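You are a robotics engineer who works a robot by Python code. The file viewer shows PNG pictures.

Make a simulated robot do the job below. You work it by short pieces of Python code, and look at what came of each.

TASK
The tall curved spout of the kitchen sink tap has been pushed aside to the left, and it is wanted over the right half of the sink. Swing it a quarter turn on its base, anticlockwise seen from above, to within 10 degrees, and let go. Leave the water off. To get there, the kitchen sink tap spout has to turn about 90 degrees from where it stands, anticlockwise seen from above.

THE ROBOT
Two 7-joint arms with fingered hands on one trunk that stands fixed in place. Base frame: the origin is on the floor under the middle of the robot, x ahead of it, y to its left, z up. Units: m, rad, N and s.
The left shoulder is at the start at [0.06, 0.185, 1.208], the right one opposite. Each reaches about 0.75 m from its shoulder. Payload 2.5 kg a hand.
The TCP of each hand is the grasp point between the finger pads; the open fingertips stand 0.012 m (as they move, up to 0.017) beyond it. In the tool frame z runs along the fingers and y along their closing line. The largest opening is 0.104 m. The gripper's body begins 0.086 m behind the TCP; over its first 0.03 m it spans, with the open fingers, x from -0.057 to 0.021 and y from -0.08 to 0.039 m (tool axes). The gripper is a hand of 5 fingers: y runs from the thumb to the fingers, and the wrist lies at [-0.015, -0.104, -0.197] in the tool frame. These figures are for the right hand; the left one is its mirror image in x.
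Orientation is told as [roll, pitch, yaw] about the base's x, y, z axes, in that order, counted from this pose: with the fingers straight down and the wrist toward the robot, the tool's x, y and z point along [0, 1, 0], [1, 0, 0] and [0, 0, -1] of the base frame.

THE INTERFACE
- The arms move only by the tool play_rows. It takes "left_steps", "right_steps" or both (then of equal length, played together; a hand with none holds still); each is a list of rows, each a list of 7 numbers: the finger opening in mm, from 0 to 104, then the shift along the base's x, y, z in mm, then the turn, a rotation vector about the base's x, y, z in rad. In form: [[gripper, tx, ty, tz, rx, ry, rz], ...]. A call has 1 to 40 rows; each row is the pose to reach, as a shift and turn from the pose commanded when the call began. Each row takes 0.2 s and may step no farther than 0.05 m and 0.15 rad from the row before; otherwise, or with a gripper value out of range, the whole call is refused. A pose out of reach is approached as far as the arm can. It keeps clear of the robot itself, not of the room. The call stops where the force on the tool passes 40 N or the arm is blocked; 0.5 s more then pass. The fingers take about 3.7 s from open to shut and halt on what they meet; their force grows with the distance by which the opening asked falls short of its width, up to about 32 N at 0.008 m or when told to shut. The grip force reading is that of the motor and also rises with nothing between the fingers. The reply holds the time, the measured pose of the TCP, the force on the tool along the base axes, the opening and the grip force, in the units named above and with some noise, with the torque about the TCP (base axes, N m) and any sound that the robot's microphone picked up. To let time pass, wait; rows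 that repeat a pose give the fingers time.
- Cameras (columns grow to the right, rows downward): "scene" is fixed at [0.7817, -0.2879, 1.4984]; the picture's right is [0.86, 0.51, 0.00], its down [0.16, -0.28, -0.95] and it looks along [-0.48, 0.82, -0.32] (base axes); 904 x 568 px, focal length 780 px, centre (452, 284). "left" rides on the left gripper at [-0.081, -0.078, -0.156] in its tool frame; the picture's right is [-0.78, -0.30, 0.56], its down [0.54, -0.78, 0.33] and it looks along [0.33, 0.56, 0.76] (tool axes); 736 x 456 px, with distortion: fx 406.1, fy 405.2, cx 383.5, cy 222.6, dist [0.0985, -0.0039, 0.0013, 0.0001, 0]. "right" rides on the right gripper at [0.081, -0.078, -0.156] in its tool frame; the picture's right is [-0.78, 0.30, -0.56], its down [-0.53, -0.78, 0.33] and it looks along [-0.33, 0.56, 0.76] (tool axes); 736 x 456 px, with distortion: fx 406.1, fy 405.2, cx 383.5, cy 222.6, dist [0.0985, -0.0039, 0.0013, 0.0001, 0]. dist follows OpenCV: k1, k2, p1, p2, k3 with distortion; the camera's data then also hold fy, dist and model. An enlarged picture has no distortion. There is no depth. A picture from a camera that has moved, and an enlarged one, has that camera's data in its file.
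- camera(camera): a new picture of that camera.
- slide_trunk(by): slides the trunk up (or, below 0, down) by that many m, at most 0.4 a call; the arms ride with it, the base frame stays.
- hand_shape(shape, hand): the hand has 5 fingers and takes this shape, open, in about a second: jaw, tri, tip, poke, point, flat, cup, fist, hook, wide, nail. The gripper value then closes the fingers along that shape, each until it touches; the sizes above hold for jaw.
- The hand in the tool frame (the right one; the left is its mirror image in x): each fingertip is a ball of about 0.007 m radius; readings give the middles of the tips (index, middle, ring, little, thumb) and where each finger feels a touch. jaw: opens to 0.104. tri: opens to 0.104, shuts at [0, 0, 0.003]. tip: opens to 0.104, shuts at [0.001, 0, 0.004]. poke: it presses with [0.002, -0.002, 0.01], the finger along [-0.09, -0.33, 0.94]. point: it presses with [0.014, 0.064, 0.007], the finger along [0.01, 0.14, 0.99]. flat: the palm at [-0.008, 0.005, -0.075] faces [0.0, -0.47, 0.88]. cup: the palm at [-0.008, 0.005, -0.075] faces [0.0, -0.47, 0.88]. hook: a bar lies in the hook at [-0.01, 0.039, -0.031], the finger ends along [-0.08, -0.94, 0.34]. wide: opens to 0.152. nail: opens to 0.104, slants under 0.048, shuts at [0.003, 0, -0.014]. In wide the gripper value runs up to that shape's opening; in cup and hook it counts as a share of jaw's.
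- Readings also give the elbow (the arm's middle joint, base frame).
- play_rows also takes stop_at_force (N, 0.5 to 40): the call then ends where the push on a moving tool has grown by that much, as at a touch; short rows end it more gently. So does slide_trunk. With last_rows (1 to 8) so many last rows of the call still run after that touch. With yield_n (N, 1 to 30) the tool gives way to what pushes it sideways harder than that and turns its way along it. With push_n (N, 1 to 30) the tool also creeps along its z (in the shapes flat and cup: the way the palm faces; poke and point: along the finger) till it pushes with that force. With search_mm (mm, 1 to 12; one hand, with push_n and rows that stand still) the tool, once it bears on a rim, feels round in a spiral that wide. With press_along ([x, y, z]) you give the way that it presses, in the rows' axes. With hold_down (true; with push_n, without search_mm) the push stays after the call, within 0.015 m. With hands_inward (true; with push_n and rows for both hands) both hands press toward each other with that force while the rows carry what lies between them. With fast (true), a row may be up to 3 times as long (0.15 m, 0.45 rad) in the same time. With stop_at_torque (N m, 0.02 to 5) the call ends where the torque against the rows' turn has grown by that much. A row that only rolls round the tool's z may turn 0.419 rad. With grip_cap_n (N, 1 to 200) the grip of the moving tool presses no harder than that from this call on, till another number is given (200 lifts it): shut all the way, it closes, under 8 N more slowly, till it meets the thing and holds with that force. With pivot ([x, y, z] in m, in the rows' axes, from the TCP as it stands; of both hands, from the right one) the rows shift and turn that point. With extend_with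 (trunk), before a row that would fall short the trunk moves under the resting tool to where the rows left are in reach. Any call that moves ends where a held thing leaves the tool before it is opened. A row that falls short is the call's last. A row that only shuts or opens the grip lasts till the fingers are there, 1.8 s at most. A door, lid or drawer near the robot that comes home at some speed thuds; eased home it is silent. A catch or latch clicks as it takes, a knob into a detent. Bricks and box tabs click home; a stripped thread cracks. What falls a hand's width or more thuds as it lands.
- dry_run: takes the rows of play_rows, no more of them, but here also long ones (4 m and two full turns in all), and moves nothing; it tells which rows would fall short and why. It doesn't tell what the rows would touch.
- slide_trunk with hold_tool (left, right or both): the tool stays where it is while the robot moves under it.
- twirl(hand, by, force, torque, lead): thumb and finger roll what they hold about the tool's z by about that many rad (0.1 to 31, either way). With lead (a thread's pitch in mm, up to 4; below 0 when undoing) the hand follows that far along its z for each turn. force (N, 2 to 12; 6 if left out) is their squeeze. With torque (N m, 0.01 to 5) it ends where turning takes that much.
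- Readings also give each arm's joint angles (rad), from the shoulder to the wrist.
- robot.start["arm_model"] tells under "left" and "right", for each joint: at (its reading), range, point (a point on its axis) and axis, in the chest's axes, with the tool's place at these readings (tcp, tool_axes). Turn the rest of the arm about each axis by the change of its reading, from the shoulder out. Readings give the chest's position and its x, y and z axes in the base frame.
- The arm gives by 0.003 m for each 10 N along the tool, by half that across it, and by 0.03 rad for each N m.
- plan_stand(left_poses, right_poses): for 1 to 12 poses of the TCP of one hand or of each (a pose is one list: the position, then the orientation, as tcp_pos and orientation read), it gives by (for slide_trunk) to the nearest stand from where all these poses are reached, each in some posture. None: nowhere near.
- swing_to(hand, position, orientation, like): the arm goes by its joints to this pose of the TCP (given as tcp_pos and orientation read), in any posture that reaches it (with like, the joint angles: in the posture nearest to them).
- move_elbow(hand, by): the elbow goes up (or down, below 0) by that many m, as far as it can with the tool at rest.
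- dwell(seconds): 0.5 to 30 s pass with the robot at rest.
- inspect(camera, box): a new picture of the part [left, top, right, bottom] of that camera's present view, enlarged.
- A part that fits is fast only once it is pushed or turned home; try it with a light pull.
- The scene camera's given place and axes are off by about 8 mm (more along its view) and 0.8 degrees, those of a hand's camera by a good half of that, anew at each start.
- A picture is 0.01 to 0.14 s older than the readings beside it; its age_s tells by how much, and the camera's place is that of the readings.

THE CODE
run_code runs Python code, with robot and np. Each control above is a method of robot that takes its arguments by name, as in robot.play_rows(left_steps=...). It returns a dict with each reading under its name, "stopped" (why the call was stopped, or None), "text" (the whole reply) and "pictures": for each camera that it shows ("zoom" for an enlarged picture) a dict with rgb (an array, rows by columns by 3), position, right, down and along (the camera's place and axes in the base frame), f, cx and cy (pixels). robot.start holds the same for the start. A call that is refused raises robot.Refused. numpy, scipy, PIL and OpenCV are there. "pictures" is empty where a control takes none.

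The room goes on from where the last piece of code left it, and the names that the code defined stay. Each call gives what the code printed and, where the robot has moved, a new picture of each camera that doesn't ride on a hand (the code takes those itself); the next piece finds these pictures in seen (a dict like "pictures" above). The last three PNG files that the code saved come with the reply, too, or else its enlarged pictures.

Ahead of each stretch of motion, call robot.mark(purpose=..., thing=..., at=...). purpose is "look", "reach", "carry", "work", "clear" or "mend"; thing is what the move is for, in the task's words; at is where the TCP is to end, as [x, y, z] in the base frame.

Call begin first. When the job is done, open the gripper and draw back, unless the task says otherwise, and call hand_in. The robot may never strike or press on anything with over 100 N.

Request:
begin()

```text
The code runs in /workdir/runs/start0.
t: 0.0
left_tcp_pos: [0.3313, 0.4198, 1.2564]
left_orientation: [-0.002, 0.0, 0.0]
left_wrist_force: [0.0, -0.1, 0.1]
left_moment: [0.01, 0.04, 0.02]
left_width: 0.1035
left_grasp_force: 0.1
left_shape: jaw
left_fingertips: [[-0.0052, 0.0582, 0.0028], [0.0112, 0.0589, 0.004], [0.0278, 0.0597, 0.0], [0.0433, 0.0567, -0.019], [0.0, -0.0584, 0.0019]]
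left_joint angles: [0.609, 1.96, 0.028, 1.649, 1.957, -1.527, 0.082]
left_elbow: [0.018, 0.4339, 1.3066]
right_tcp_pos: [0.3192, 0.0511, 1.2616]
right_orientation: [-0.003, 0.002, 0.0]
right_wrist_force: [-0.2, -0.9, 0.4]
right_moment: [-0.02, -0.02, -0.03]
right_width: 0.1037
right_grasp_force: 0.1
right_shape: jaw
right_fingertips: [[0.0062, 0.0576, 0.0029], [-0.0111, 0.0584, 0.0042], [-0.0277, 0.0587, -0.0005], [-0.0429, 0.0564, -0.0199], [0.0005, -0.0597, 0.0021]]
right_joint angles: [2.318, 0.164, -1.271, 1.752, -1.41, 1.862, -1.515]
right_elbow: [0.2521, -0.2127, 1.3932]
trunk travel left (down, up): [-0.763, 0.087]
chest position: [0.004, 0.0028, 1.2079]
chest axes: [[1.0, -0.0002, -0.0023], [0.0002, 1.0, -0.0023], [0.0023, 0.0023, 1.0]]
at 0 s; pictures: scene
```

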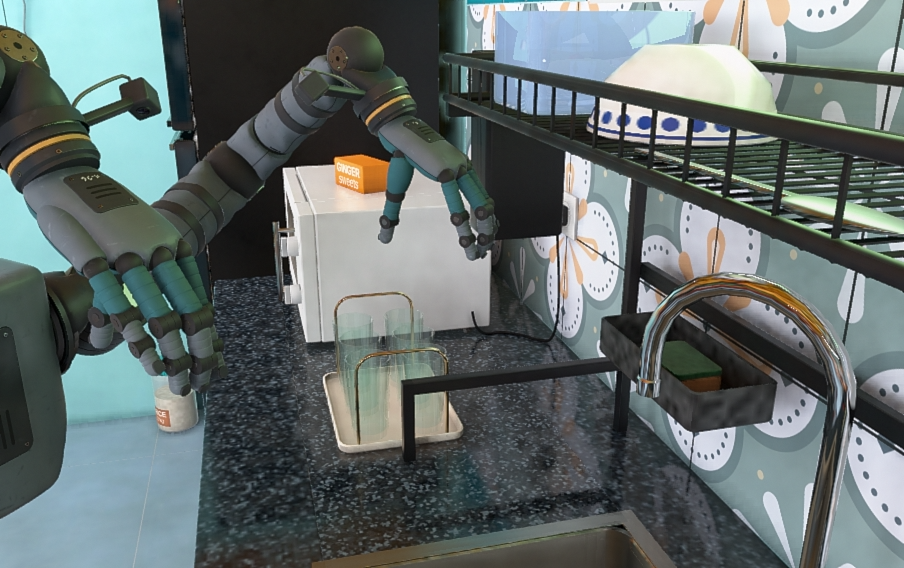

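```python
from PIL import Image
import json
P={}
for c in ['scene','left','right']:
    r=robot.camera(camera=c)
    p=r['pictures'][c]; P[c]=p
    Image.fromarray(p['rgb']).save(f'{c}0.png')
    print(c,{k:v for k,v in p.items() if k!='rgb'})
print(robot.start['arm_model'])
print(robot.start.keys())
```

```text
scene {'position': array([ 0.7817, -0.2879,  1.4984]), 'right': array([0.8614, 0.508 , 0.    ]), 'down': array([ 0.1629, -0.2763, -0.9472]), 'along': array([-0.4812,  0.8159, -0.3207]), 'f': 780.3, 'cx': 452.0, 'cy': 284.0, 'age_s': 0.038}
left {'position': array([0.2531, 0.3382, 1.4116]), 'right': array([-0.2984, -0.7768, -0.5546]), 'down': array([-0.7769,  0.5352, -0.3315]), 'along': array([ 0.5544,  0.332 , -0.7632]), 'f': 406.1, 'cx': 383.5, 'cy': 222.6, 'fy': 405.2, 'dist': array([ 0.0985, -0.0039,  0.0013,  0.0001,  0.    ]), 'model': 'radial', 'age_s': 0.02}
right {'position': array([0.2437, 0.1324, 1.4184]), 'right': array([ 0.2976, -0.7753,  0.557 ]), 'down': array([-0.7769, -0.5357, -0.3307]), 'along': array([ 0.5548, -0.3344, -0.7618]), 'f': 406.1, 'cx': 383.5, 'cy': 222.6, 'fy': 405.2, 'dist': array([ 0.0985, -0.0039,  0.0013,  0.0001,  0.    ]), 'model': 'radial', 'age_s': 0.036}
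{'left': {'at': [0.6086, 1.96018, 0.0274, 1.65003, 1.95686, -1.52786, 0.0829], 'range': [[-1.15192, 2.96706], [-0.40143, 2.56563], [-2.56563, 2.56563], [0.03491, 2.51327], [-2.86234, 2.86234], [-2.00713, 2.00713], [-3.00197, 3.00197]], 'point': [[0.0573, 0.1221, 0.0004], [0.0573, 0.1823, 0.0005], [0.0396, 0.2572, 0.0259], [0.0146, 0.4316, 0.0969], [0.0783, 0.4431, 0.1504], [0.2204, 0.4284, 0.2488], [0.2536, 0.4286, 0.205]], 'axis': [[0.0, -1.0, -0.0023], [0.8192, -0.0013, 0.5735], [0.2177, -0.9245, -0.313], [0.5529, 0.3811, -0.741], [-0.819, 0.0848, -0.5675], [-0.0661, -0.9964, -0.0536], [-0.6046, -0.0027, 0.7965]], 'slides': [False, False, False, False, False, False, False], 'tcp': [0.3255, 0.4141, 0.0519], 'tool_axes': [[0.0001, 1.0, 0.0035], [1.0, -0.0002, 0.0035], [0.0035, 0.0035, -1.0]]}, 'right': {'at': [2.3185, 0.16458, -1.26973, 1.75196, -1.40988, 1.86192, -1.51442], 'range': [[-1.15192, 2.96706], [-0.40143, 2.56563], [-2.56563, 2.56563], [0.03491, 2.51327], [-2.86234, 2.86234], [-2.00713, 2.00713], [-3.00197, 3.00197]], 'point': [[0.0573, -0.1275, -0.0002], [0.0573, -0.1877, -0.0003], [0.1158, -0.2011, 0.0541], [0.2504, -0.2135, 0.1876], [0.2467, -0.1354, 0.2183], [0.2092, 0.0303, 0.2528], [0.2424, 0.0305, 0.209]], 'axis': [[0.0, -1.0, -0.0023], [0.6816, 0.0017, -0.7318], [0.7219, -0.1653, 0.672], [-0.6865, -0.294, 0.6651], [-0.2163, 0.9558, 0.1993], [-0.7953, -0.0541, -0.6038], [0.6046, 0.0026, -0.7965]], 'slides': [False, False, False, False, False, False, False], 'tcp': [0.3143, 0.046, 0.056], 'tool_axes': [[0.0003, 1.0, 0.0034], [1.0, -0.0003, 0.0035], [0.0035, 0.0034, -1.0]]}}
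dict_keys(['stopped', 'text', 't', 'left_tcp_pos', 'left_orientation', 'left_wrist_force', 'left_moment', 'left_width', 'left_grasp_force', 'left_shape', 'left_fingertips', 'left_joint angles', 'left_elbow', 'right_tcp_pos', 'right_orientation', 'right_wrist_force', 'right_moment', 'right_width', 'right_grasp_force', 'right_shape', 'right_fingertips', 'right_joint angles', 'right_elbow', 'trunk travel left (down, up)', 'chest position', 'chest axes', 'pictures', 'arm_model'])
at 0 s; pictures: scene0.png, left0.png, right0.png
```

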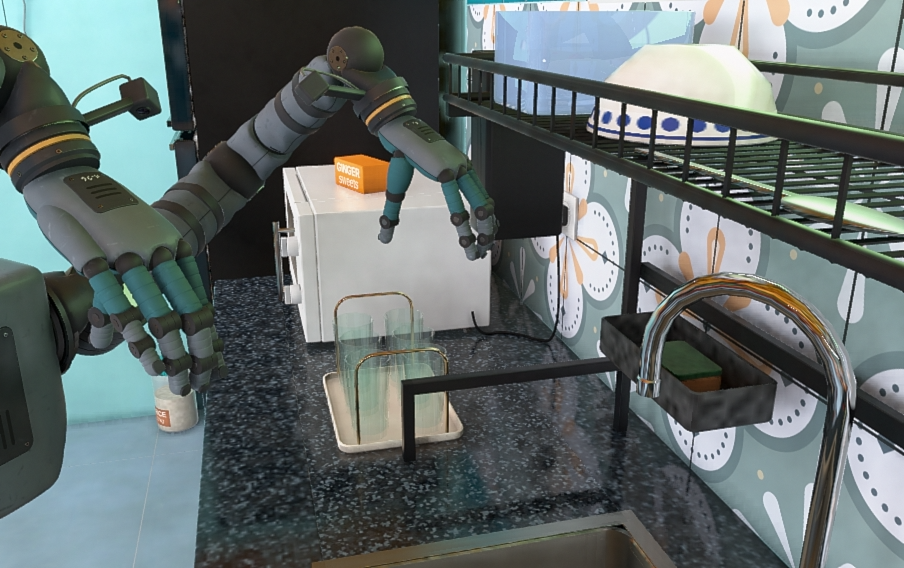

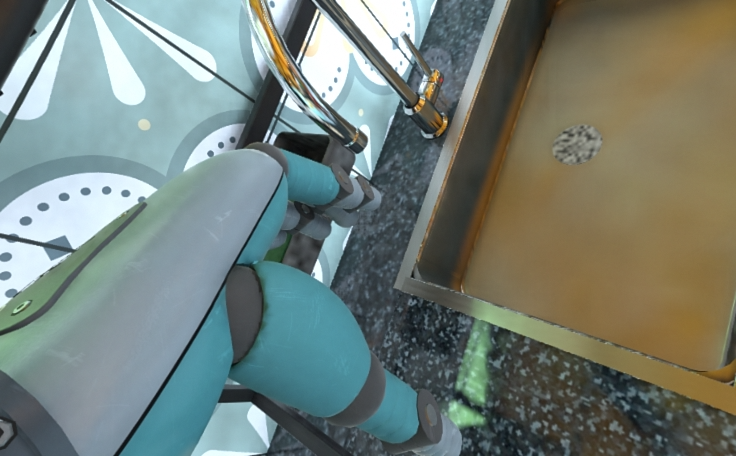

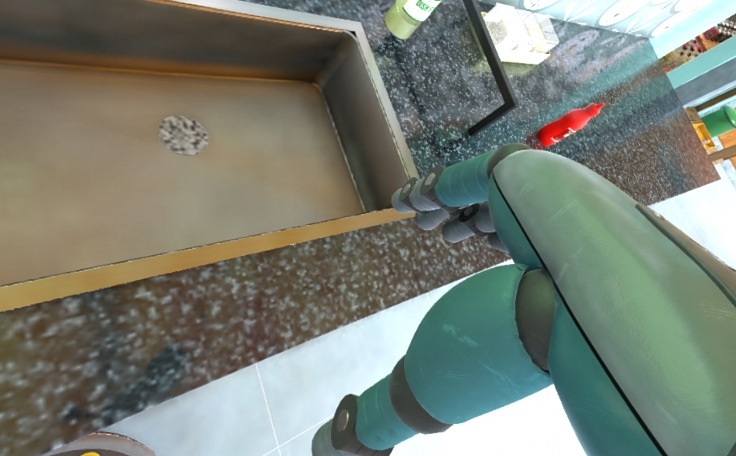

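```python
import cv2
def ray(p,u,v):
    if 'dist' in p and p.get('dist') is not None:
        K=np.array([[p['f'],0,p['cx']],[0,p.get('fy',p['f']),p['cy']],[0,0,1]])
        x,y=cv2.undistortPoints(np.array([[[u,v]]],float),K,np.array(p['dist']))[0,0]
    else:
        x=(u-p['cx'])/p['f'];y=(v-p['cy'])/p.get('fy',p['f'])
    d=p['along']+x*p['right']+y*p['down']
    return np.array(p['position']),d/np.linalg.norm(d)
def proj(p,X):
    X=np.atleast_2d(X)-p['position']
    c=np.stack([X@p['right'],X@p['down'],X@p['along']],1)
    if 'dist' in p and p.get('dist') is not None:
        K=np.array([[p['f'],0,p['cx']],[0,p.get('fy',p['f']),p['cy']],[0,0,1]])
        return cv2.projectPoints(c,np.zeros(3),np.zeros(3),K,np.array(p['dist']))[0][:,0]
    return np.stack([p['cx']+p['f']*c[:,0]/c[:,2],p['cy']+p.get('fy',p['f'])*c[:,1]/c[:,2]],1)
def tri(*rs):
    A=np.zeros((3,3));b=np.zeros(3)
    for o,d in rs:
        M=np.eye(3)-np.outer(d,d);A+=M;b+=M@o
    X=np.linalg.solve(A,b)
    return X,[np.linalg.norm(np.cross(X-o,d)) for o,d in rs]
def onz(r,z):
    o,d=r;return o+d*(z-o[2])/d[2]
Z={}
for n,c,b in [('a','scene',[600,240,904,568]),('b','left',[230,0,490,190]),('c','scene',[440,0,904,320])]:
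    z=robot.inspect(camera=c,box=b)['pictures']['zoom'];Z[n]=z
    Image.fromarray(z['rgb']).save(f'z{n}.png');print(z['rgb'].shape,{k:v for k,v in z.items() if k!='rgb'})
print(tri(ray(P['scene'],648,393),ray(P['left'],359,143)))
```

```text
(568, 904, 3) {'position': array([ 0.7817, -0.2879,  1.4984]), 'right': array([0.8614, 0.508 , 0.    ]), 'down': array([ 0.1629, -0.2763, -0.9472]), 'along': array([-0.4812,  0.8159, -0.3207]), 'f': 1351.2, 'cx': 121.3, 'cy': 76.2, 'age_s': 0.038}
(454, 736, 3) {'position': array([0.2531, 0.3382, 1.4116]), 'right': array([-0.2984, -0.7768, -0.5546]), 'down': array([-0.7769,  0.5352, -0.3315]), 'along': array([ 0.5544,  0.332 , -0.7632]), 'f': 997.0, 'cx': 423.9, 'cy': 533.6, 'age_s': 0.02}
(568, 904, 3) {'position': array([ 0.7817, -0.2879,  1.4984]), 'right': array([0.8614, 0.508 , 0.    ]), 'down': array([ 0.1629, -0.2763, -0.9472]), 'along': array([-0.4812,  0.8159, -0.3207]), 'f': 1385.0, 'cx': 101.7, 'cy': 504.1, 'age_s': 0.038}
(array([0.57822367, 0.46251208, 1.1183881 ]), [np.float64(0.004463796854174635), np.float64(0.00446379685417474)])
at 0 s; pictures: za.png, zb.png, zc.png
```

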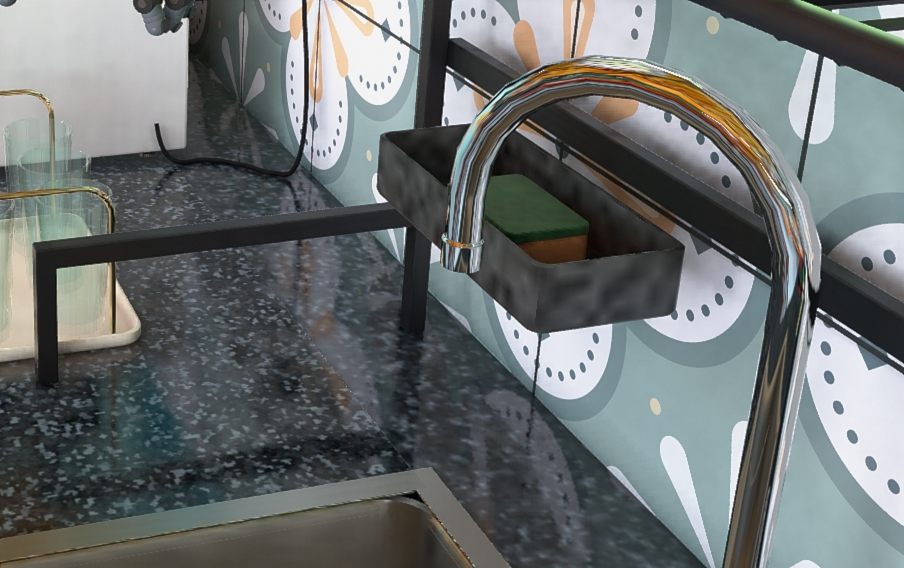

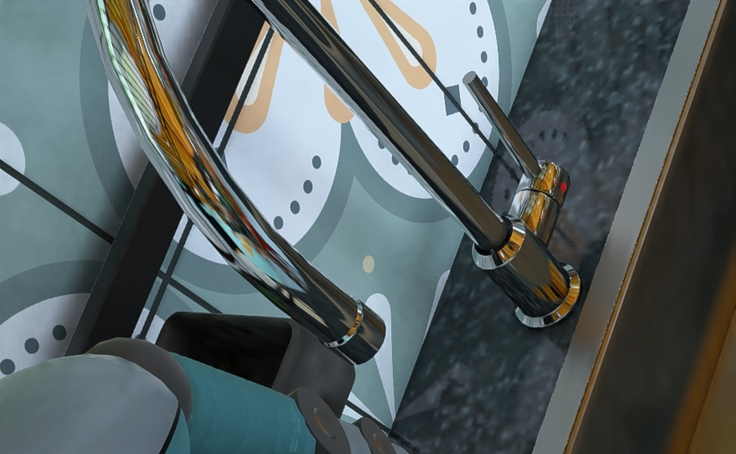

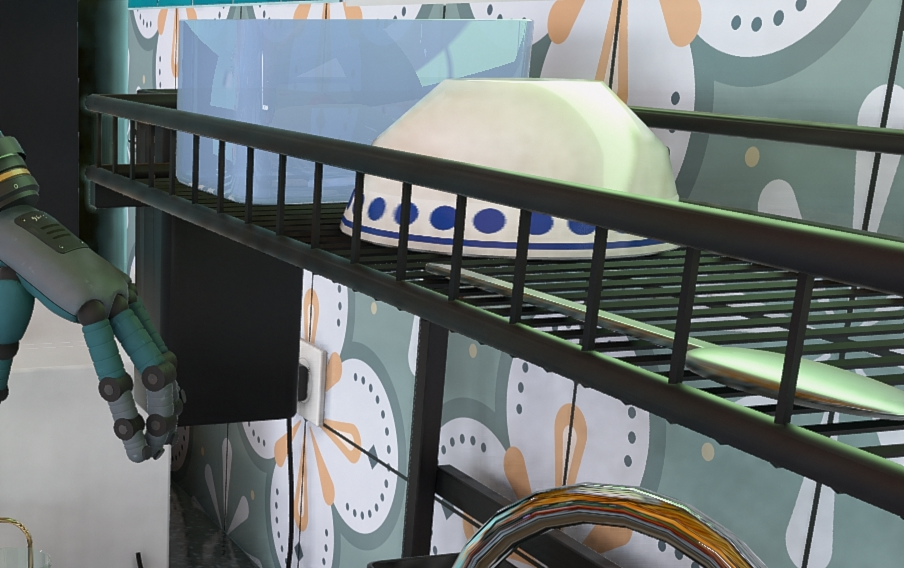

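```python
from scipy.optimize import least_squares
print('tip',tri(ray(Z['a'],461,267),ray(Z['b'],372,340)))
print('ring',tri(ray(Z['a'],462,241),ray(Z['b'],344,320)))
colr=[ray(Z['a'],747,560),ray(Z['a'],770,430),ray(Z['a'],790,320),ray(Z['b'],495,238),ray(Z['b'],285,10),ray(Z['b'],390,125)]
def res(x):
    out=[]
    for o,d in colr:
        n=np.array([-d[1],d[0]]);n/=np.linalg.norm(n);out.append(n@(x-o[:2]))
    return out
s=least_squares(res,[0.6,0.3]);print('col',s.x,s.fun)
C=s.x
def atxy(r,xy):
    o,d=r;t=(np.array(xy)-o[:2])@d[:2]/(d[:2]@d[:2]);return o+t*d
print('base',atxy(ray(Z['b'],548,297),C),'body top',atxy(ray(Z['b'],497,240),C))
print('sink corner',tri(ray(P['scene'],631,510),ray(P['left'],394,288)))
print('drain',tri(ray(P['right'],183,135),ray(P['left'],577,144)))
```

```text
tip (array([0.5780182 , 0.46105924, 1.11646838]), [np.float64(0.005852660360098952), np.float64(0.005852660360099242)])
ring (array([0.57786644, 0.46157743, 1.1346064 ]), [np.float64(0.00475886824896282), np.float64(0.004758868248962935)])
col [0.763909   0.41830869] [ 2.51585331e-06 -8.51834456e-05  8.71120316e-05  1.19646139e-03
 -8.52640392e-04 -3.44417762e-04]
base [0.76409933 0.4170756  0.86277285] body top [0.76410672 0.41702691 0.93755325]
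sink corner (array([0.53123742, 0.60076168, 0.87291702]), [np.float64(0.005315155638098098), np.float64(0.005315155638098048)])
drain (array([0.66276784, 0.24316429, 0.71685014]), [np.float64(0.0013159117905540646), np.float64(0.0013159117905540004)])
at 0 s; pictures: none, as the robot has not moved
```

```python
np.set_printoptions(precision=4,suppress=True)
zc=0.868
for n,c,uv in [('L backleft','left',(394,288)),('L back edge','left',(495,0)),('L left edge','left',(735,415)),('R backright','right',(360,22)),('R back edge','right',(235,0)),('R front edge','right',(0,311)),('R front edge2','right',(400,220)),('S corner','scene',(631,510)),('S left','scene',(312,563)),('S back','scene',(676,567)),('S wall','scene',(785,567)),('S wall2','scene',(560,340)),('S counter front','scene',(195,567)),('S counter front2','scene',(213,280)),('rack foot front','scene',(409,460)),('rack foot back','scene',(620,430)),('R rack foot','right',(470,134))]:
    print(n,onz(ray(P[c],*uv),zc))
T=np.array([0.578,0.4613]);u=(T-C)/np.linalg.norm(T-C);n=np.array([-u[1],u[0],0])
print('reach',np.linalg.norm(T-C),np.degrees(np.arctan2(u[1],u[0])))
def onplane(r,X,n):
    o,d=r;return o+d*((X-o)@n)/(d@n)
for uv in [(461,267),(463,230),(468,180),(485,135),(520,100),(560,82),(610,76),(660,85),(710,115),(760,165),(790,230),(795,290),(770,430),(610,56),(610,96),(749,430),(793,430)]:
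    X=onplane(ray(Z['a'],*uv),np.r_[C,0],n);print(uv,X,(X[:2]-C)@u)
```

```text
L backleft [0.529  0.5987 0.868 ]
L back edge [0.9111 0.2203 0.868 ]
L left edge [0.243  0.3159 0.868 ]
R backright [1.0388 0.1056 0.868 ]
R back edge [0.8494 0.2889 0.868 ]
R front edge [0.3011 0.2316 0.868 ]
R front edge2 [ 0.6708 -0.1383  0.868 ]
S corner [0.5312 0.6152 0.868 ]
S left [0.2296 0.3106 0.868 ]
S back [0.6158 0.5297 0.868 ]
S wall [0.73   0.5971 0.868 ]
S wall2 [0.2136 1.1173 0.868 ]
S counter front [0.1118 0.2325 0.868 ]
S counter front2 [-0.707   1.0328  0.868 ]
rack foot front [0.2013 0.5681 0.868 ]
rack foot back [0.4459 0.8181 0.868 ]
R rack foot [ 0.9997 -0.2348  0.868 ]
reach 0.1908151158317408 166.97927595626794
(461, 267) [0.5818 0.4604 1.1225] 0.18690525580544132
(463, 230) [0.581  0.4606 1.1471] 0.18776976442480406
(468, 180) [0.5813 0.4605 1.18  ] 0.18741068961045756
(485, 135) [0.5894 0.4587 1.2111] 0.1790850325757196
(520, 100) [0.6086 0.4542 1.2378] 0.15942450328612814
(560, 82) [0.6306 0.4491 1.2541] 0.13681748600487875
(610, 76) [0.6577 0.4429 1.2641] 0.1090473529066089
(660, 85) [0.6843 0.4367 1.2654] 0.08175722707482085
(710, 115) [0.711  0.4305 1.2556] 0.05425521077849965
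(760, 165) [0.7383 0.4242 1.2356] 0.026332397336907447
(790, 230) [0.7569 0.4199 1.2056] 0.0072390686234570225
(795, 290) [0.7638 0.4183 1.1743] 7.238314212023447e-05
(770, 430) [0.7638 0.4183 1.0916] 8.797439949179782e-05
(610, 56) [0.6564 0.4432 1.2751] 0.11038338464321766
(610, 96) [0.659  0.4426 1.2529] 0.1077014580866622
(749, 430) [0.7539 0.4206 1.087 ] 0.010234709912651178
(793, 430) [0.7744 0.4159 1.0966] -0.010767570927632565
at 0 s; pictures: none, as the robot has not moved
```

```python
from scipy.spatial.transform import Rotation as Rot, Slerp
es=np.array([1,-1,0])/2**.5; ed=np.array([1,1,0])/2**.5
def sd(X): return np.array([X@es,X@ed,X[2]])
for n_,uv in [('rack top FL',(443,58)),('rack low FL',(445,99))]:
    for s_ in (-0.26,-0.28):
        X=onplane(ray(P['scene'],*uv),es*s_,es);print(n_,X,sd(X))
for d_ in (0.58,0.61,0.64):
    print(d_,[sd(onplane(ray(P['scene'],*uv),ed*d_,ed)) for uv in [(445,99),(660,182),(900,275)]])
print('caddy',[sd(onplane(ray(P['scene'],*uv),ed*0.88,ed)) for uv in [(776,380),(772,420)]])
for zt in (1.09,1.11): print([sd(onz(ray(P['scene'],*uv),zt)) for uv in [(776,380),(695,393),(601,317)]])
R0=np.array([[0,1,0],[1,0,0],[0,0,-1]],float).T
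def R_of(o): return Rot.from_euler('xyz',o).as_matrix()@R0
def o_of(R): return Rot.from_matrix(R@R0.T).as_euler('xyz')
def Rside(psi,tilt=0):
    p=np.radians(psi);z=np.array([np.cos(p),np.sin(p),0]);x=np.array([0,0,-1.]);y=np.cross(z,x)
    return Rot.from_rotvec(y*np.radians(tilt)).as_matrix()@np.stack([x,y,z],1)
am=robot.start['arm_model']['left']
ch=np.array(robot.start['chest position']);cA=np.array(robot.start['chest axes']).T
def fk(q):
    R=np.eye(3);t=np.zeros(3);pts=[]
    for i in range(7):
        a=np.array(am['axis'][i]);p=np.array(am['point'][i]);pts.append(ch+cA@(R@p+t))
        Ri=Rot.from_rotvec(a/np.linalg.norm(a)*(q[i]-am['at'][i])).as_matrix()
        t=t+R@(p-Ri@p);R=R@Ri
    return ch+cA@(R@np.array(am['tcp'])+t),cA@R@np.array(am['tool_axes']).T,np.array(pts)
print(fk(am['at']))
p0=np.array(robot.start['left_tcp_pos']);Rs=R_of(robot.start['left_orientation'])
def row(g,p,R,p0,Rs): return [float(g),*((p-p0)*1000).tolist(),*Rot.from_matrix(R@Rs.T).as_rotvec().tolist()]
for ps,pe in [(-30,10),(-20,10),(-13,5)]:
    rows=[];G=np.r_[T,1.155];R=Rside(ps)
    rows.append(row(70,G-0.08*R[:,2],R,p0,Rs));rows.append(row(70,G,R,p0,Rs))
    for f in np.linspace(0,1,7)[1:]:
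        a=np.radians(167+90*f);rows.append(row(70,np.r_[C+0.19*np.array([np.cos(a),np.sin(a)]),1.155],Rside(ps+(pe-ps)*f),p0,Rs))
    print(ps,pe,robot.dry_run(left_steps=rows)['text'])
```

```text
rack top FL [0.24   0.6077 1.4518] [-0.26    0.5994  1.4518]
rack top FL [0.2294 0.6253 1.4508] [-0.28    0.6044  1.4508]
rack low FL [0.2418 0.6095 1.4   ] [-0.26    0.6019  1.4   ]
rack low FL [0.2312 0.6271 1.3981] [-0.28    0.6069  1.3981]
0.58 [array([-0.1718,  0.58  ,  1.4086]), array([0.3492, 0.58  , 1.4085]), array([0.5302, 0.58  , 1.4083])]
0.61 [array([-0.2924,  0.61  ,  1.3969]), array([0.2963, 0.61  , 1.3968]), array([0.5008, 0.61  , 1.3966])]
0.64 [array([-0.413 ,  0.64  ,  1.3852]), array([0.2434, 0.64  , 1.3851]), array([0.4714, 0.64  , 1.3849])]
caddy [array([0.102 , 0.88  , 1.1293]), array([0.1049, 0.88  , 1.0823])]
[array([0.0322, 0.9366, 1.09  ]), array([0.0387, 0.8243, 1.09  ]), array([-0.2131,  0.8226,  1.09  ])]
[array([0.0677, 0.9078, 1.11  ]), array([0.0739, 0.801 , 1.11  ]), array([-0.1656,  0.7994,  1.11  ])]
(array([0.3297, 0.417 , 1.2581]), array([[ 0.0003,  1.    ,  0.0012],
       [ 1.    , -0.0004,  0.0012],
       [ 0.0012,  0.0012, -1.    ]]), array([[0.0613, 0.1249, 1.2079],
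       [0.0613, 0.1851, 1.2078],
       [0.0437, 0.2601, 1.2331],
       [0.0189, 0.4346, 1.3038],
       [0.0827, 0.4462, 1.3571],
       [0.2251, 0.4317, 1.4552],
       [0.2582, 0.4318, 1.4113]]))
-30 10 every row is in reach
left fingertips at the last pose, as now bent (base frame): [[0.712, 0.289, 1.162], [0.713, 0.291, 1.145], [0.709, 0.291, 1.128], [0.691, 0.285, 1.113], [0.732, 0.174, 1.156]]
-20 10 every row is in reach
left fingertips at the last pose, as now bent (base frame): [[0.712, 0.289, 1.162], [0.713, 0.291, 1.145], [0.709, 0.291, 1.128], [0.691, 0.285, 1.113], [0.732, 0.174, 1.156]]
-13 5 every row is in reach
left fingertips at the last pose, as now bent (base frame): [[0.718, 0.29, 1.162], [0.718, 0.291, 1.145], [0.714, 0.292, 1.128], [0.696, 0.287, 1.113], [0.727, 0.173, 1.156]]
at 0 s; pictures: scene
```

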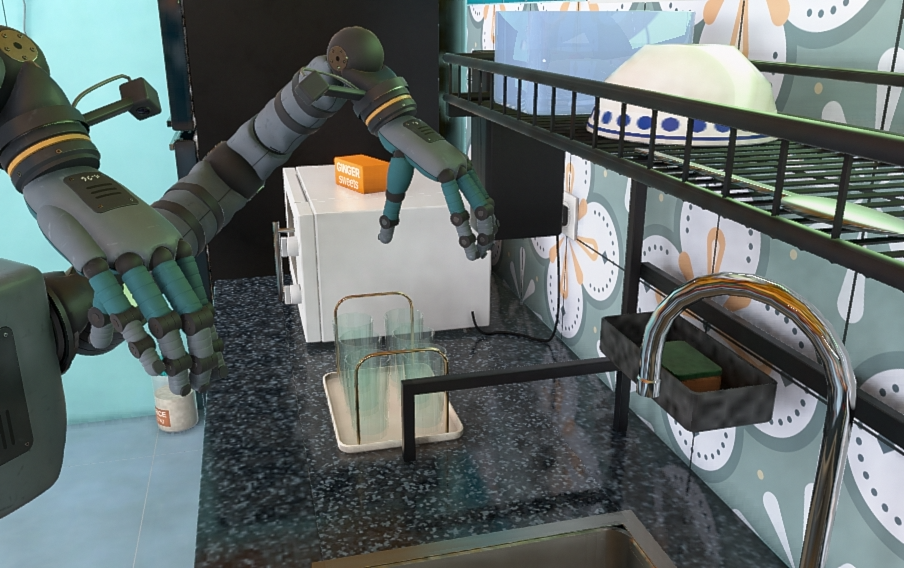

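```python
for n_,a,b in [('top back',(682,243),(175,313)),('top front',(540,265),(295,320)),('bot front',(537,332),(357,368))]:
    X,e=tri(ray(Z['a'],*a),ray(Z['b'],*b));print(n_,X,sd(X),e)
def ease(n):
    t=np.arange(1,n+1)/n;return t*t*(3-2*t)
Rg=Rside(-13);G=np.r_[T,1.165];pre=G-0.07*Rg[:,2]
rv=Rot.from_matrix(Rg@Rs.T).as_rotvec();print(np.linalg.norm(rv))
rows=[]
box=np.array([[x,y,z] for x in(-0.024,0.058) for y in(-0.068,0.074) for z in(-0.129,0.011)]+[[-0.081,-0.078,-0.156],[0.015,-0.104,-0.197]])
for f in ease(24):
    R=Rot.from_rotvec(rv*f).as_matrix()@Rs;p=p0+(pre-p0)*np.array([f**1.3,f**1.3,f])
    rows.append(row(104+(56-104)*f,p,R,p0,Rs))
    W=p+box@R.T
    dr=np.hypot(np.maximum(0.59-W@ed,0),np.maximum(1.385-W[:,2],0))
    print(round(f,2),p,'wrist',W[-1],'rack clr',dr.min().round(3),'minz',W[:,2].min().round(3))
print(robot.dry_run(left_steps=rows)['text'])
rows_app=rows
```

```text
top back [0.6904 0.5621 1.1173] [0.0907 0.8856 1.1173] [np.float64(0.0062426782716216815), np.float64(0.006242678271621701)]
top front [0.6198 0.4927 1.1163] [0.0899 0.7866 1.1163] [np.float64(0.0037791320153413898), np.float64(0.003779132015341044)]
bot front [0.6208 0.4942 1.0677] [0.0896 0.7884 1.0677] [np.float64(0.0056925377437916005), np.float64(0.0056925377437917046)]
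1.9674126243294907
0.01 [0.3315 0.4199 1.2559] wrist [0.2264 0.436  1.4523] rack clr 0.0 minz 1.244
0.02 [0.3324 0.4201 1.2546] wrist [0.224  0.4384 1.449 ] rack clr 0.002 minz 1.241
0.04 [0.3343 0.4208 1.2525] wrist [0.2208 0.4422 1.4435] rack clr 0.004 minz 1.235
0.07 [0.3374 0.4217 1.2496] wrist [0.217 0.447 1.436] rack clr 0.008 minz 1.228
0.11 [0.3417 0.4231 1.2462] wrist [0.213  0.4526 1.4262] rack clr 0.004 minz 1.219
0.16 [0.3473 0.4249 1.2421] wrist [0.2091 0.4584 1.4142] rack clr 0.002 minz 1.209
0.21 [0.3541 0.4271 1.2376] wrist [0.2055 0.464  1.4001] rack clr 0.006 minz 1.198
0.26 [0.3622 0.4297 1.2327] wrist [0.2027 0.469  1.3839] rack clr 0.011 minz 1.187
0.32 [0.3713 0.4326 1.2275] wrist [0.2008 0.4729 1.3659] rack clr 0.018 minz 1.176
0.38 [0.3814 0.4359 1.222 ] wrist [0.2002 0.4755 1.3464] rack clr 0.026 minz 1.165
0.44 [0.3923 0.4394 1.2164] wrist [0.2012 0.4765 1.3258] rack clr 0.037 minz 1.154
0.5 [0.4038 0.443  1.2107] wrist [0.2039 0.4757 1.3046] rack clr 0.05 minz 1.145
0.56 [0.4158 0.4469 1.205 ] wrist [0.2083 0.4733 1.2832] rack clr 0.064 minz 1.136
0.62 [0.428  0.4508 1.1994] wrist [0.2146 0.4694 1.2623] rack clr 0.079 minz 1.129
0.68 [0.4402 0.4547 1.1939] wrist [0.2224 0.4643 1.2424] rack clr 0.096 minz 1.122
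0.74 [0.4521 0.4586 1.1887] wrist [0.2316 0.4582 1.2238] rack clr 0.112 minz 1.118
0.79 [0.4636 0.4622 1.1838] wrist [0.2418 0.4516 1.2069] rack clr 0.117 minz 1.114
0.84 [0.4744 0.4657 1.1793] wrist [0.2525 0.4448 1.192 ] rack clr 0.122 minz 1.111
0.89 [0.4842 0.4688 1.1752] wrist [0.2631 0.4382 1.1793] rack clr 0.128 minz 1.109
0.93 [0.4928 0.4716 1.1718] wrist [0.273  0.4323 1.1689] rack clr 0.133 minz 1.108
0.96 [0.4999 0.4739 1.1689] wrist [0.2817 0.4272 1.1607] rack clr 0.138 minz 1.108
0.98 [0.5052 0.4756 1.1668] wrist [0.2885 0.4233 1.1548] rack clr 0.142 minz 1.107
0.99 [0.5086 0.4767 1.1655] wrist [0.2929 0.4209 1.1512] rack clr 0.144 minz 1.107
1.0 [0.5098 0.477  1.165 ] wrist [0.2944 0.42   1.15  ] rack clr 0.145 minz 1.107
every row is in reach
left fingertips at the last pose, as now bent (base frame): [[0.524, 0.531, 1.172], [0.525, 0.532, 1.155], [0.522, 0.534, 1.138], [0.502, 0.535, 1.123], [0.497, 0.418, 1.166]]
at 0 s; pictures: scene
```

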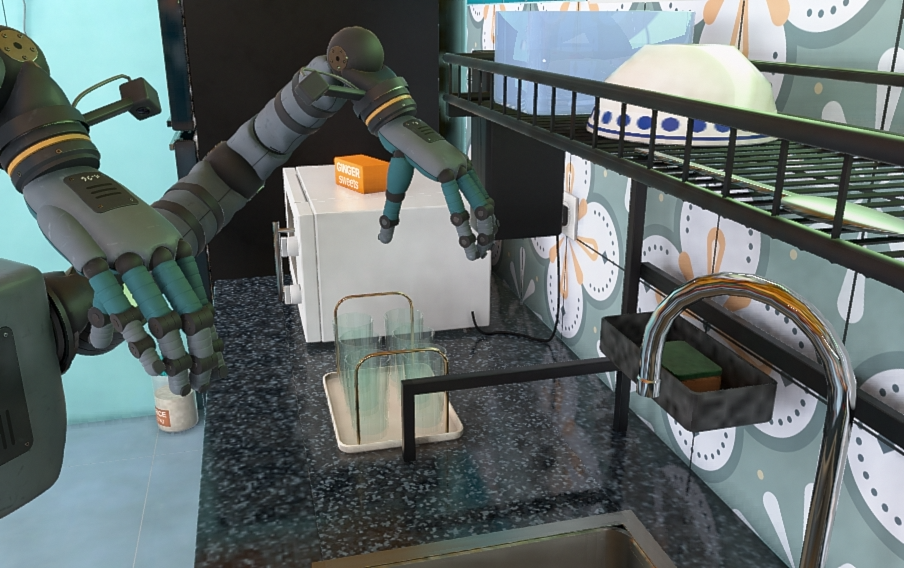

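```python
rows=[]
for f in ease(22):
    R=Rot.from_rotvec(rv*f).as_matrix()@Rs;p=p0+(pre-p0)*np.array([f**1.5,f**1.5,1-(1-f)**1.6])
    rows.append(row(104+(56-104)*f,p,R,p0,Rs))
print(robot.dry_run(left_steps=rows)['text'])
robot.mark(purpose='reach',thing='kitchen sink tap spout',at=pre.tolist())
r=robot.play_rows(left_steps=rows);print(r['text'])
r1=r
P1={c:robot.camera(camera=c)['pictures'][c] for c in ['left','scene']}
Image.fromarray(P1['left']['rgb']).save('l1.png')
```

```text
every row is in reach
left fingertips at the last pose, as now bent (base frame): [[0.524, 0.531, 1.172], [0.525, 0.532, 1.155], [0.522, 0.534, 1.138], [0.502, 0.535, 1.123], [0.497, 0.418, 1.166]]
t: 5.2
left_tcp_pos: [0.5087, 0.4771, 1.1661]
left_orientation: [-1.566, 0.002, 1.342]
left_wrist_force: [-0.9, -0.4, 0.2]
left_moment: [0.0, -0.01, 0.03]
left_width: 0.0565
left_grasp_force: 0.1
left_shape: jaw
left_fingertips: [[-0.006, 0.0342, 0.0039], [0.0102, 0.0347, 0.0035], [0.0269, 0.0362, -0.0002], [0.0433, 0.0382, -0.0129], [0.0002, -0.0354, 0.0029]]
left_joint angles: [2.555, 1.871, -2.555, 1.932, -0.138, -0.606, 3.016]
left_elbow: [0.0356, 0.4476, 1.1398]
right_tcp_pos: [0.3189, 0.051, 1.2618]
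right_orientation: [-0.003, 0.002, 0.0]
right_wrist_force: [0.6, -0.2, 0.6]
right_moment: [-0.06, 0.04, -0.01]
right_width: 0.1037
right_grasp_force: 0.0
right_shape: jaw
right_fingertips: [[0.0062, 0.0576, 0.0029], [-0.0111, 0.0584, 0.0042], [-0.0277, 0.0587, -0.0005], [-0.0429, 0.0564, -0.0199], [0.0005, -0.0597, 0.0021]]
right_joint angles: [2.321, 0.166, -1.271, 1.752, -1.407, 1.862, -1.515]
right_elbow: [0.2505, -0.2122, 1.395]
left joints allow a turn about the tool's z of: [0.0, -2.443]
trunk travel left (down, up): [-0.763, 0.087]
chest position: [0.0044, 0.003, 1.2079]
chest axes: [[1.0, 0.0, -0.0025], [0.0, 1.0, -0.0024], [0.0025, 0.0024, 1.0]]
at 5 s; pictures: scene, l1.png
```

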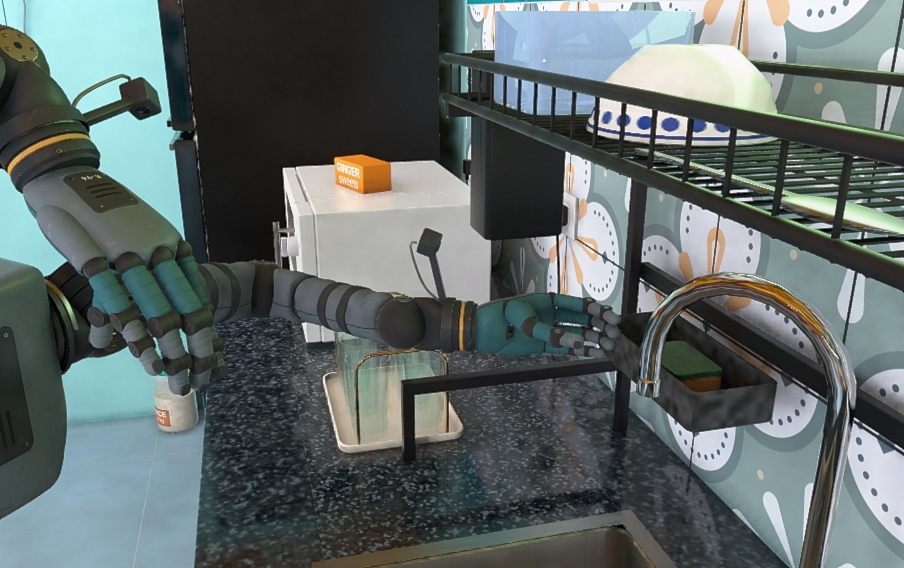

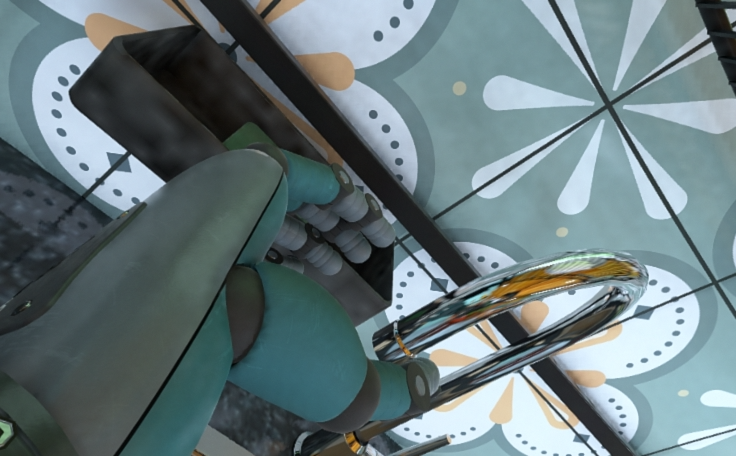

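```python
for n_,c,b in [('d','left',[280,290,520,456]),('e','scene',[520,280,700,410]),('f','left',[420,220,680,420])]:
    z=robot.inspect(camera=c,box=b)['pictures']['zoom'];Z[n_]=z
    im=z['rgb'].copy()
    Rn=R_of(r1['left_orientation']);tips=np.array(r1['left_tcp_pos'])+np.array(r1['left_fingertips'])@Rn.T
    for q in proj(z,tips): cv2.circle(im,tuple(int(round(v)) for v in q),3,(255,0,0),-1)
    for q in proj(z,[np.r_[T,h] for h in (1.117,1.135,1.165)]+[np.r_[C,h] for h in (0.865,0.9375,1.0,1.08,1.16)]): cv2.circle(im,tuple(int(round(v)) for v in q),3,(0,255,0),-1)
    Image.fromarray(im).save(f'z{n_}.png')
```

```text
at 5 s; pictures: zd.png, ze.png, zf.png
```

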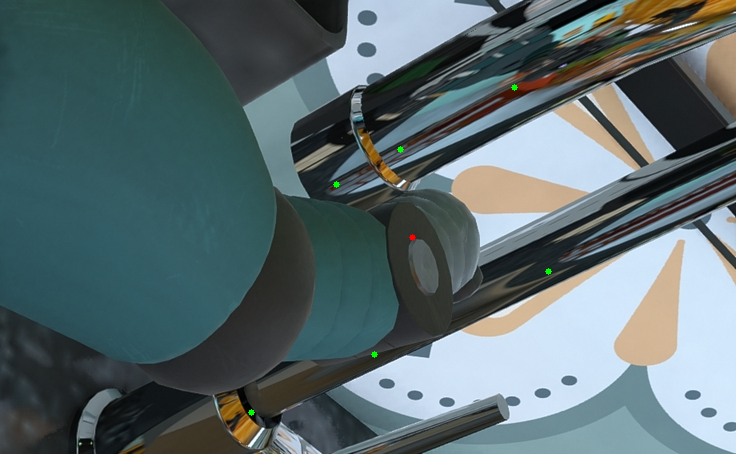

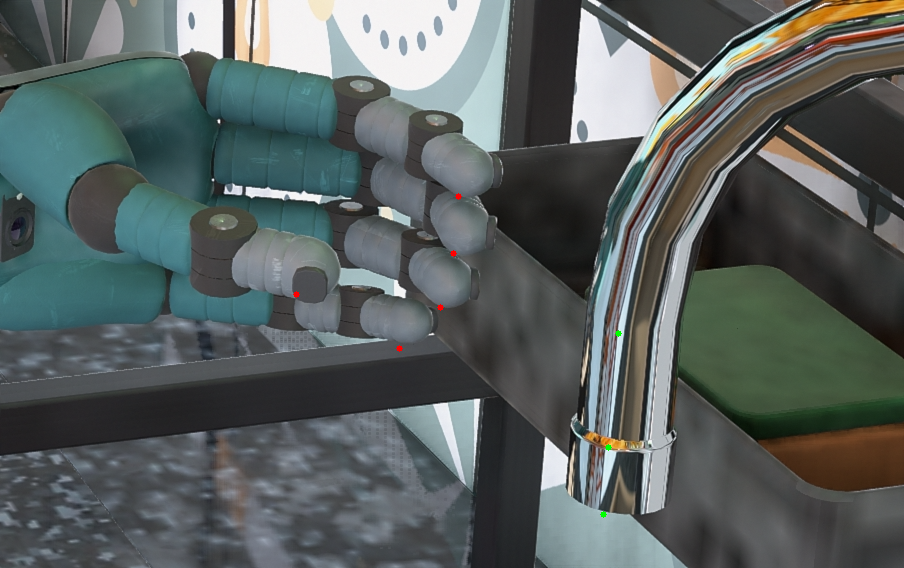

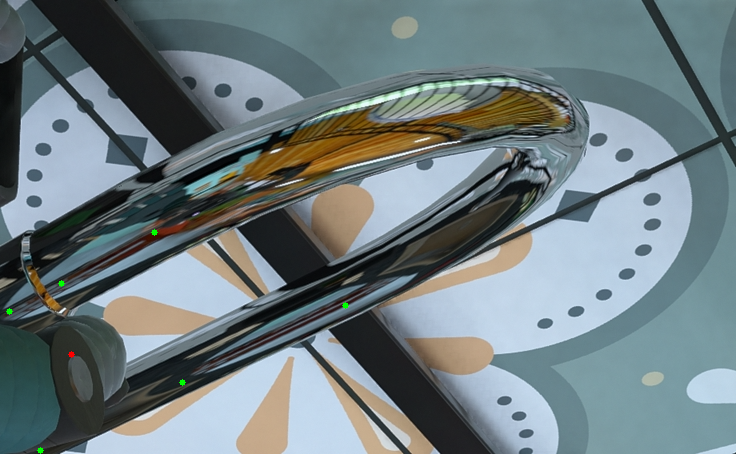

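```python
def corr(p,e):
    B=np.stack([p['right'],p['down'],p['along']],1);q=dict(p)
    q['position']=p['position']+B@e[:3];B2=B@Rot.from_rotvec(e[3:]).as_matrix()
    q['right'],q['down'],q['along']=B2.T;return q
def blob(p,uv,w):
    im=p['rgb'].astype(float);u,v=uv;a=im[v-w:v+w+1,u-w:u+w+1];s=a[...,0]-a[...,2]
    m=s>(np.median(s)+np.percentile(s,97))/2;yy,xx=np.nonzero(m);return (u-w+xx.mean(),v-w+yy.mean())
obs={ 'ring':[('s',Z['e'],(623,431)),('l',Z['d'],(384,138)),('l',Z['b'],(343,322))],
 'dot1':[('s',Z['a'],blob(Z['a'],(655,407),14)),('l',Z['b'],blob(Z['b'],(368,264),14))],
 'dot2':[('s',Z['a'],blob(Z['a'],(712,25),14)),('l',P['left'],blob(P['left'],(144,125),11)),('l',P1['left'],blob(P1['left'],(562,232),10))],
 'sink':[('s',Z['a'],(431,467)),('l',P['left'],(394,288))],
 'cadL':[('s',Z['a'],(380,133)),('l',P1['left'],(113,39))],
 'top':[('l',Z['b'],(495,238)),('l',Z['d'],(258,406))],
}
print({k:[o[2] for o in v] for k,v in obs.items()})
known=[('s',Z['e'],uv,X) for uv,X in zip([(468,168),(462,227),(447,280),(410,321),(309,270)],tips)]
cols=[('s',Z['a'],(747,560)),('s',Z['a'],(770,430)),('s',Z['a'],(790,320)),('l',Z['b'],(495,238)),('l',Z['b'],(285,10)),('l',Z['b'],(390,125)),('l',Z['d'],(258,406)),('l',Z['d'],(545,261)),('l',Z['f'],(338,293))]
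def solve(obs,known,cols):
    names=list(obs)
    x0=np.r_[np.zeros(12),C,np.concatenate([tri(*[ray(p,*uv) for _,p,uv in obs[k]])[0] for k in names])]
    def res(x):
        E={'s':x[:6],'l':x[6:12]};o=list(x[:6]/[.006,.006,.01,.01,.01,.01])+list(x[6:12]/[.003,.003,.005,.006,.006,.006])
        def rr(c,p,uv,X):
            a,d=ray(corr(p,E[c]),*uv);return np.cross(X-a,d)
        for i,k in enumerate(names):
            for c,p,uv in obs[k]: o+=list(rr(c,p,uv,x[14+3*i:17+3*i])/(0.003 if k=='cadL' else 0.001))
        for c,p,uv,X in known: o+=list(rr(c,p,uv,X)/0.002)
        for c,p,uv in cols:
            a,d=ray(corr(p,E[c]),*uv);n=np.array([-d[1],d[0]]);o.append(n@(x[12:14]-a[:2])/np.linalg.norm(n)/0.0015)
        return np.array(o)
    s=least_squares(res,x0,x_scale=0.01);x=s.x
    sg=np.sqrt(np.diag(np.linalg.inv(s.jac.T@s.jac)))
    print('cost',s.cost,'E',x[:12],'C',x[12:14],sg[12:17])
    pts={k:x[14+3*i:17+3*i] for i,k in enumerate(names)};print(pts)
    return x[:6],x[6:12],x[12:14],pts
Es,El,C1,pts=solve(obs,known,cols)
T1=pts['ring'][:2];v=T1-C1;print(np.linalg.norm(v),np.degrees(np.arctan2(v[1],v[0])))
zc_=corr(Z['e'],Es);uu=v/np.linalg.norm(v);nn=np.array([-uu[1],uu[0],0])
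for uv in [(618,500),(623,431),(627,380),(632,330),(640,280),(655,220),(680,170),(581,380),(677,380)]:
    print(uv,onplane(ray(zc_,*uv),np.r_[C1,0],nn))
```

```text
{'ring': [(623, 431), (384, 138), (343, 322)], 'dot1': [(np.float64(654.9772727272727), np.float64(405.93939393939394)), (np.float64(368.10828025477707), np.float64(263.7515923566879))], 'dot2': [(np.float64(712.2647058823529), np.float64(24.682352941176468)), (np.float64(143.69230769230768), np.float64(124.23076923076923)), (np.float64(561.5340909090909), np.float64(231.76136363636363))], 'sink': [(431, 467), (394, 288)], 'cadL': [(380, 133), (113, 39)], 'top': [(495, 238), (258, 406)]}
cost 2476.363499969205 E [ 0.0336  0.0013  0.1616 -0.0367 -0.0183 -0.0661 -0.0021 -0.0449  0.0551
 -0.0846 -0.03    0.0031] C [0.7222 0.4485] [0.0024 0.0015 0.0013 0.0012 0.0011]
{'ring': array([0.5715, 0.4834, 1.1369]), 'dot1': array([0.6658, 0.4791, 1.074 ]), 'dot2': array([0.6294, 0.5527, 1.2445]), 'sink': array([0.5292, 0.6057, 0.9008]), 'cadL': array([0.4602, 0.6421, 1.1256]), 'top': array([0.7416, 0.4486, 0.9546])}
0.15474837044249098 166.97540989469547
(618, 500) [0.5617 0.4856 1.1141]
(623, 431) [0.5603 0.4859 1.1294]
(627, 380) [0.5594 0.4862 1.1406]
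(632, 330) [0.5587 0.4863 1.1516]
(640, 280) [0.5587 0.4863 1.1627]
(655, 220) [0.5598 0.4861 1.1763]
(680, 170) [0.5633 0.4853 1.1884]
(581, 380) [0.5494 0.4885 1.1365]
(677, 380) [0.57   0.4837 1.145 ]
at 5 s; pictures: none, as the robot has not moved
```

```python
for k,v in obs.items(): print(k,tri(*[ray(p,*uv) for _,p,uv in v]))
for k in ['dot1','dot2']:
    for _,p,uv in obs[k]: print(k,_,sd(onplane(ray(p,*uv),ed*0.93,ed)))
print(sd(onplane(ray(P1['left'],459,88),ed*0.93,ed)))
o2={k:v for k,v in obs.items() if not k.startswith('dot')}
Es,El,C1,pts=solve(o2,known,cols)
T1=pts['ring'][:2];v=T1-C1;print(np.linalg.norm(v),np.degrees(np.arctan2(v[1],v[0])))
```

```text
ring (array([0.5777, 0.464 , 1.1336]), [np.float64(0.0051640415275113795), np.float64(0.001294284949231825), np.float64(0.005143380189977795)])
dot1 (array([0.698 , 0.4713, 1.0517]), [np.float64(0.005210818742978421), np.float64(0.005210818742978672)])
dot2 (array([0.6642, 0.551 , 1.2567]), [np.float64(0.03150644271800281), np.float64(0.06626818190963149), np.float64(0.06327425126100004)])
sink (array([0.531 , 0.6006, 0.8734]), [np.float64(0.005361767245663279), np.float64(0.005361767245663472)])
cadL (array([0.4544, 0.6622, 1.1149]), [np.float64(0.003401807883335276), np.float64(0.0034018078833350776)])
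top (array([0.7686, 0.4184, 0.9371]), [np.float64(0.0011093885337145866), np.float64(0.0011093885337145342)])
dot1 s [0.0368 0.93   0.9638]
dot1 l [0.2184 0.93   0.952 ]
dot2 s [0.0384 0.93   1.2492]
dot2 l [0.0246 0.93   1.2398]
dot2 l [0.2071 0.93   1.2393]
[0.0197 0.93   1.2391]
cost 4.470307640258977 E [-0.0017  0.0022 -0.002  -0.0046 -0.0014  0.0052 -0.0022  0.0019  0.0008
 -0.0004 -0.0001  0.0044] C [0.7629 0.4209] [0.003  0.0021 0.0014 0.0015 0.0012]
{'ring': array([0.5777, 0.4644, 1.1291]), 'sink': array([0.5307, 0.6043, 0.8639]), 'cadL': array([0.4536, 0.6604, 1.1097]), 'top': array([0.7648, 0.4197, 0.9372])}
0.19028362389410236 166.77033429598916
at 5 s; pictures: none, as the robot has not moved
```

```python
o2['dot']=obs['dot2'][:2]+[('l',P1['left'],blob(P1['left'],(459,88),11))]
Es,El,C1,pts=solve(o2,known,cols)
T1=pts['ring'][:2];v=T1-C1;rad=np.linalg.norm(v);a0=np.degrees(np.arctan2(v[1],v[0]));print(rad,a0)
zc_=corr(Z['e'],Es);uu=v/rad;nn=np.array([-uu[1],uu[0],0])
for uv in [(618,500),(623,431),(627,380),(632,330),(640,280),(655,220),(680,170),(581,380),(677,380)]:
    print(uv,onplane(ray(zc_,*uv),np.r_[C1,0],nn))
def ik(p,R,q0):
    lo,hi=np.array(am['range']).T
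    def f(q):
        a,B,_=fk(q);return np.r_[(a-p)*100,Rot.from_matrix(B@R.T).as_rotvec()*20,(q-q0)*0.1]
    s=least_squares(f,np.clip(q0,lo+1e-3,hi-1e-3),bounds=(lo,hi));return s.x,np.abs(s.fun[:6]).max()
for pe in (10,20,28):
    G=np.r_[T1,1.16];rows=[row(56,G,Rg,pre,Rg)];q=np.array(r1['left_joint angles'])
    for f in np.linspace(0,1,10)[1:]:
        a=np.radians(a0+93*f);p=np.r_[C1+rad*np.array([np.cos(a),np.sin(a)]),1.16];R=Rside(-13+(pe+13)*f);p=p+0.006*R[:,2]
        rows.append(row(56,p,R,pre,Rg));q,e=ik(p,R,q)
    print(pe,q,e,fk(q)[2][[3,5]],robot.dry_run(left_steps=rows)['text'])
```

```text
cost 4.962640432571427 E [-0.0023  0.0023 -0.0026 -0.0044 -0.0008  0.0058 -0.0024  0.0023  0.0022
 -0.0004  0.0002  0.004 ] C [0.7629 0.4214] [0.0024 0.0015 0.0013 0.0012 0.0011]
{'ring': array([0.5775, 0.4647, 1.1289]), 'sink': array([0.5306, 0.6044, 0.8637]), 'cadL': array([0.454 , 0.6591, 1.1101]), 'top': array([0.7616, 0.4199, 0.9396]), 'dot': array([0.6823, 0.6484, 1.2355])}
0.19044591909823538 166.84491917726115
(618, 500) [0.5783 0.4645 1.1111]
(623, 431) [0.578  0.4646 1.1297]
(627, 380) [0.578  0.4646 1.1434]
(632, 330) [0.5782 0.4645 1.1567]
(640, 280) [0.5791 0.4643 1.1701]
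(655, 220) [0.5817 0.4637 1.1864]
(680, 170) [0.5868 0.4625 1.2006]
(581, 380) [0.5659 0.4674 1.1394]
(677, 380) [0.5908 0.4616 1.1475]
10 [ 1.2117  0.0516 -0.7686  0.6647 -0.7898 -1.2253  3.002 ] 0.0012689793378206637 [[0.3194 0.1851 1.1263]
 [0.5592 0.0978 1.1449]] left hand would fall short: row 1, 2, 3, 4, 5, 6, 7, 8, 9, 10 (row 1: joint 3, 7 at its end (1 is at the shoulder); short by 0.071 m and 0.0 rad; another posture of the arm reaches the last pose; with extend_with the robot looks for a place from which the rows are in reach)
left fingertips at the last pose, as now bent (base frame): [[0.731, 0.269, 1.167], [0.731, 0.269, 1.15], [0.727, 0.269, 1.134], [0.715, 0.269, 1.118], [0.743, 0.199, 1.161]]
20 [ 1.2567 -0.2069 -0.0117  0.4115 -1.5573 -1.1519  3.002 ] 0.8706575445633358 [[0.3187 0.1294 1.1452]
 [0.5694 0.0788 1.1517]] left hand would fall short: row 1, 2, 3, 4, 5, 6, 7, 8, 9, 10 (row 1: joint 3, 7 at its end (1 is at the shoulder); short by 0.071 m and 0.0 rad; no clear posture reaches the last pose from here; it does with the tool turned by [0.0, 0.0, -0.524] rad about the base axes; with extend_with the robot looks for a place from which the rows are in reach)
left fingertips at the last pose, as now bent (base frame): [[0.725, 0.269, 1.167], [0.725, 0.269, 1.15], [0.721, 0.268, 1.134], [0.709, 0.266, 1.118], [0.749, 0.202, 1.161]]
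28 [ 1.2924 -0.2233 -0.0012  0.3606 -1.5676 -1.2439  3.002 ] 2.1164022290305433 [[0.3199 0.1252 1.1547]
 [0.5699 0.0708 1.1573]] left hand would fall short: row 1, 2, 3, 4, 5, 6, 7, 8, 9, 10 (row 1: joint 3, 7 at its end (1 is at the shoulder); short by 0.071 m and 0.0 rad; no clear posture reaches the last pose from here; it does with the tool turned by [0.0, 0.0, -0.524] rad about the base axes; with extend_with the robot looks for a place from which the rows are in reach)
left fingertips at the last pose, as now bent (base frame): [[0.72, 0.268, 1.167], [0.72, 0.268, 1.15], [0.716, 0.267, 1.134], [0.704, 0.263, 1.118], [0.753, 0.205, 1.161]]
at 5 s; pictures: scene
```

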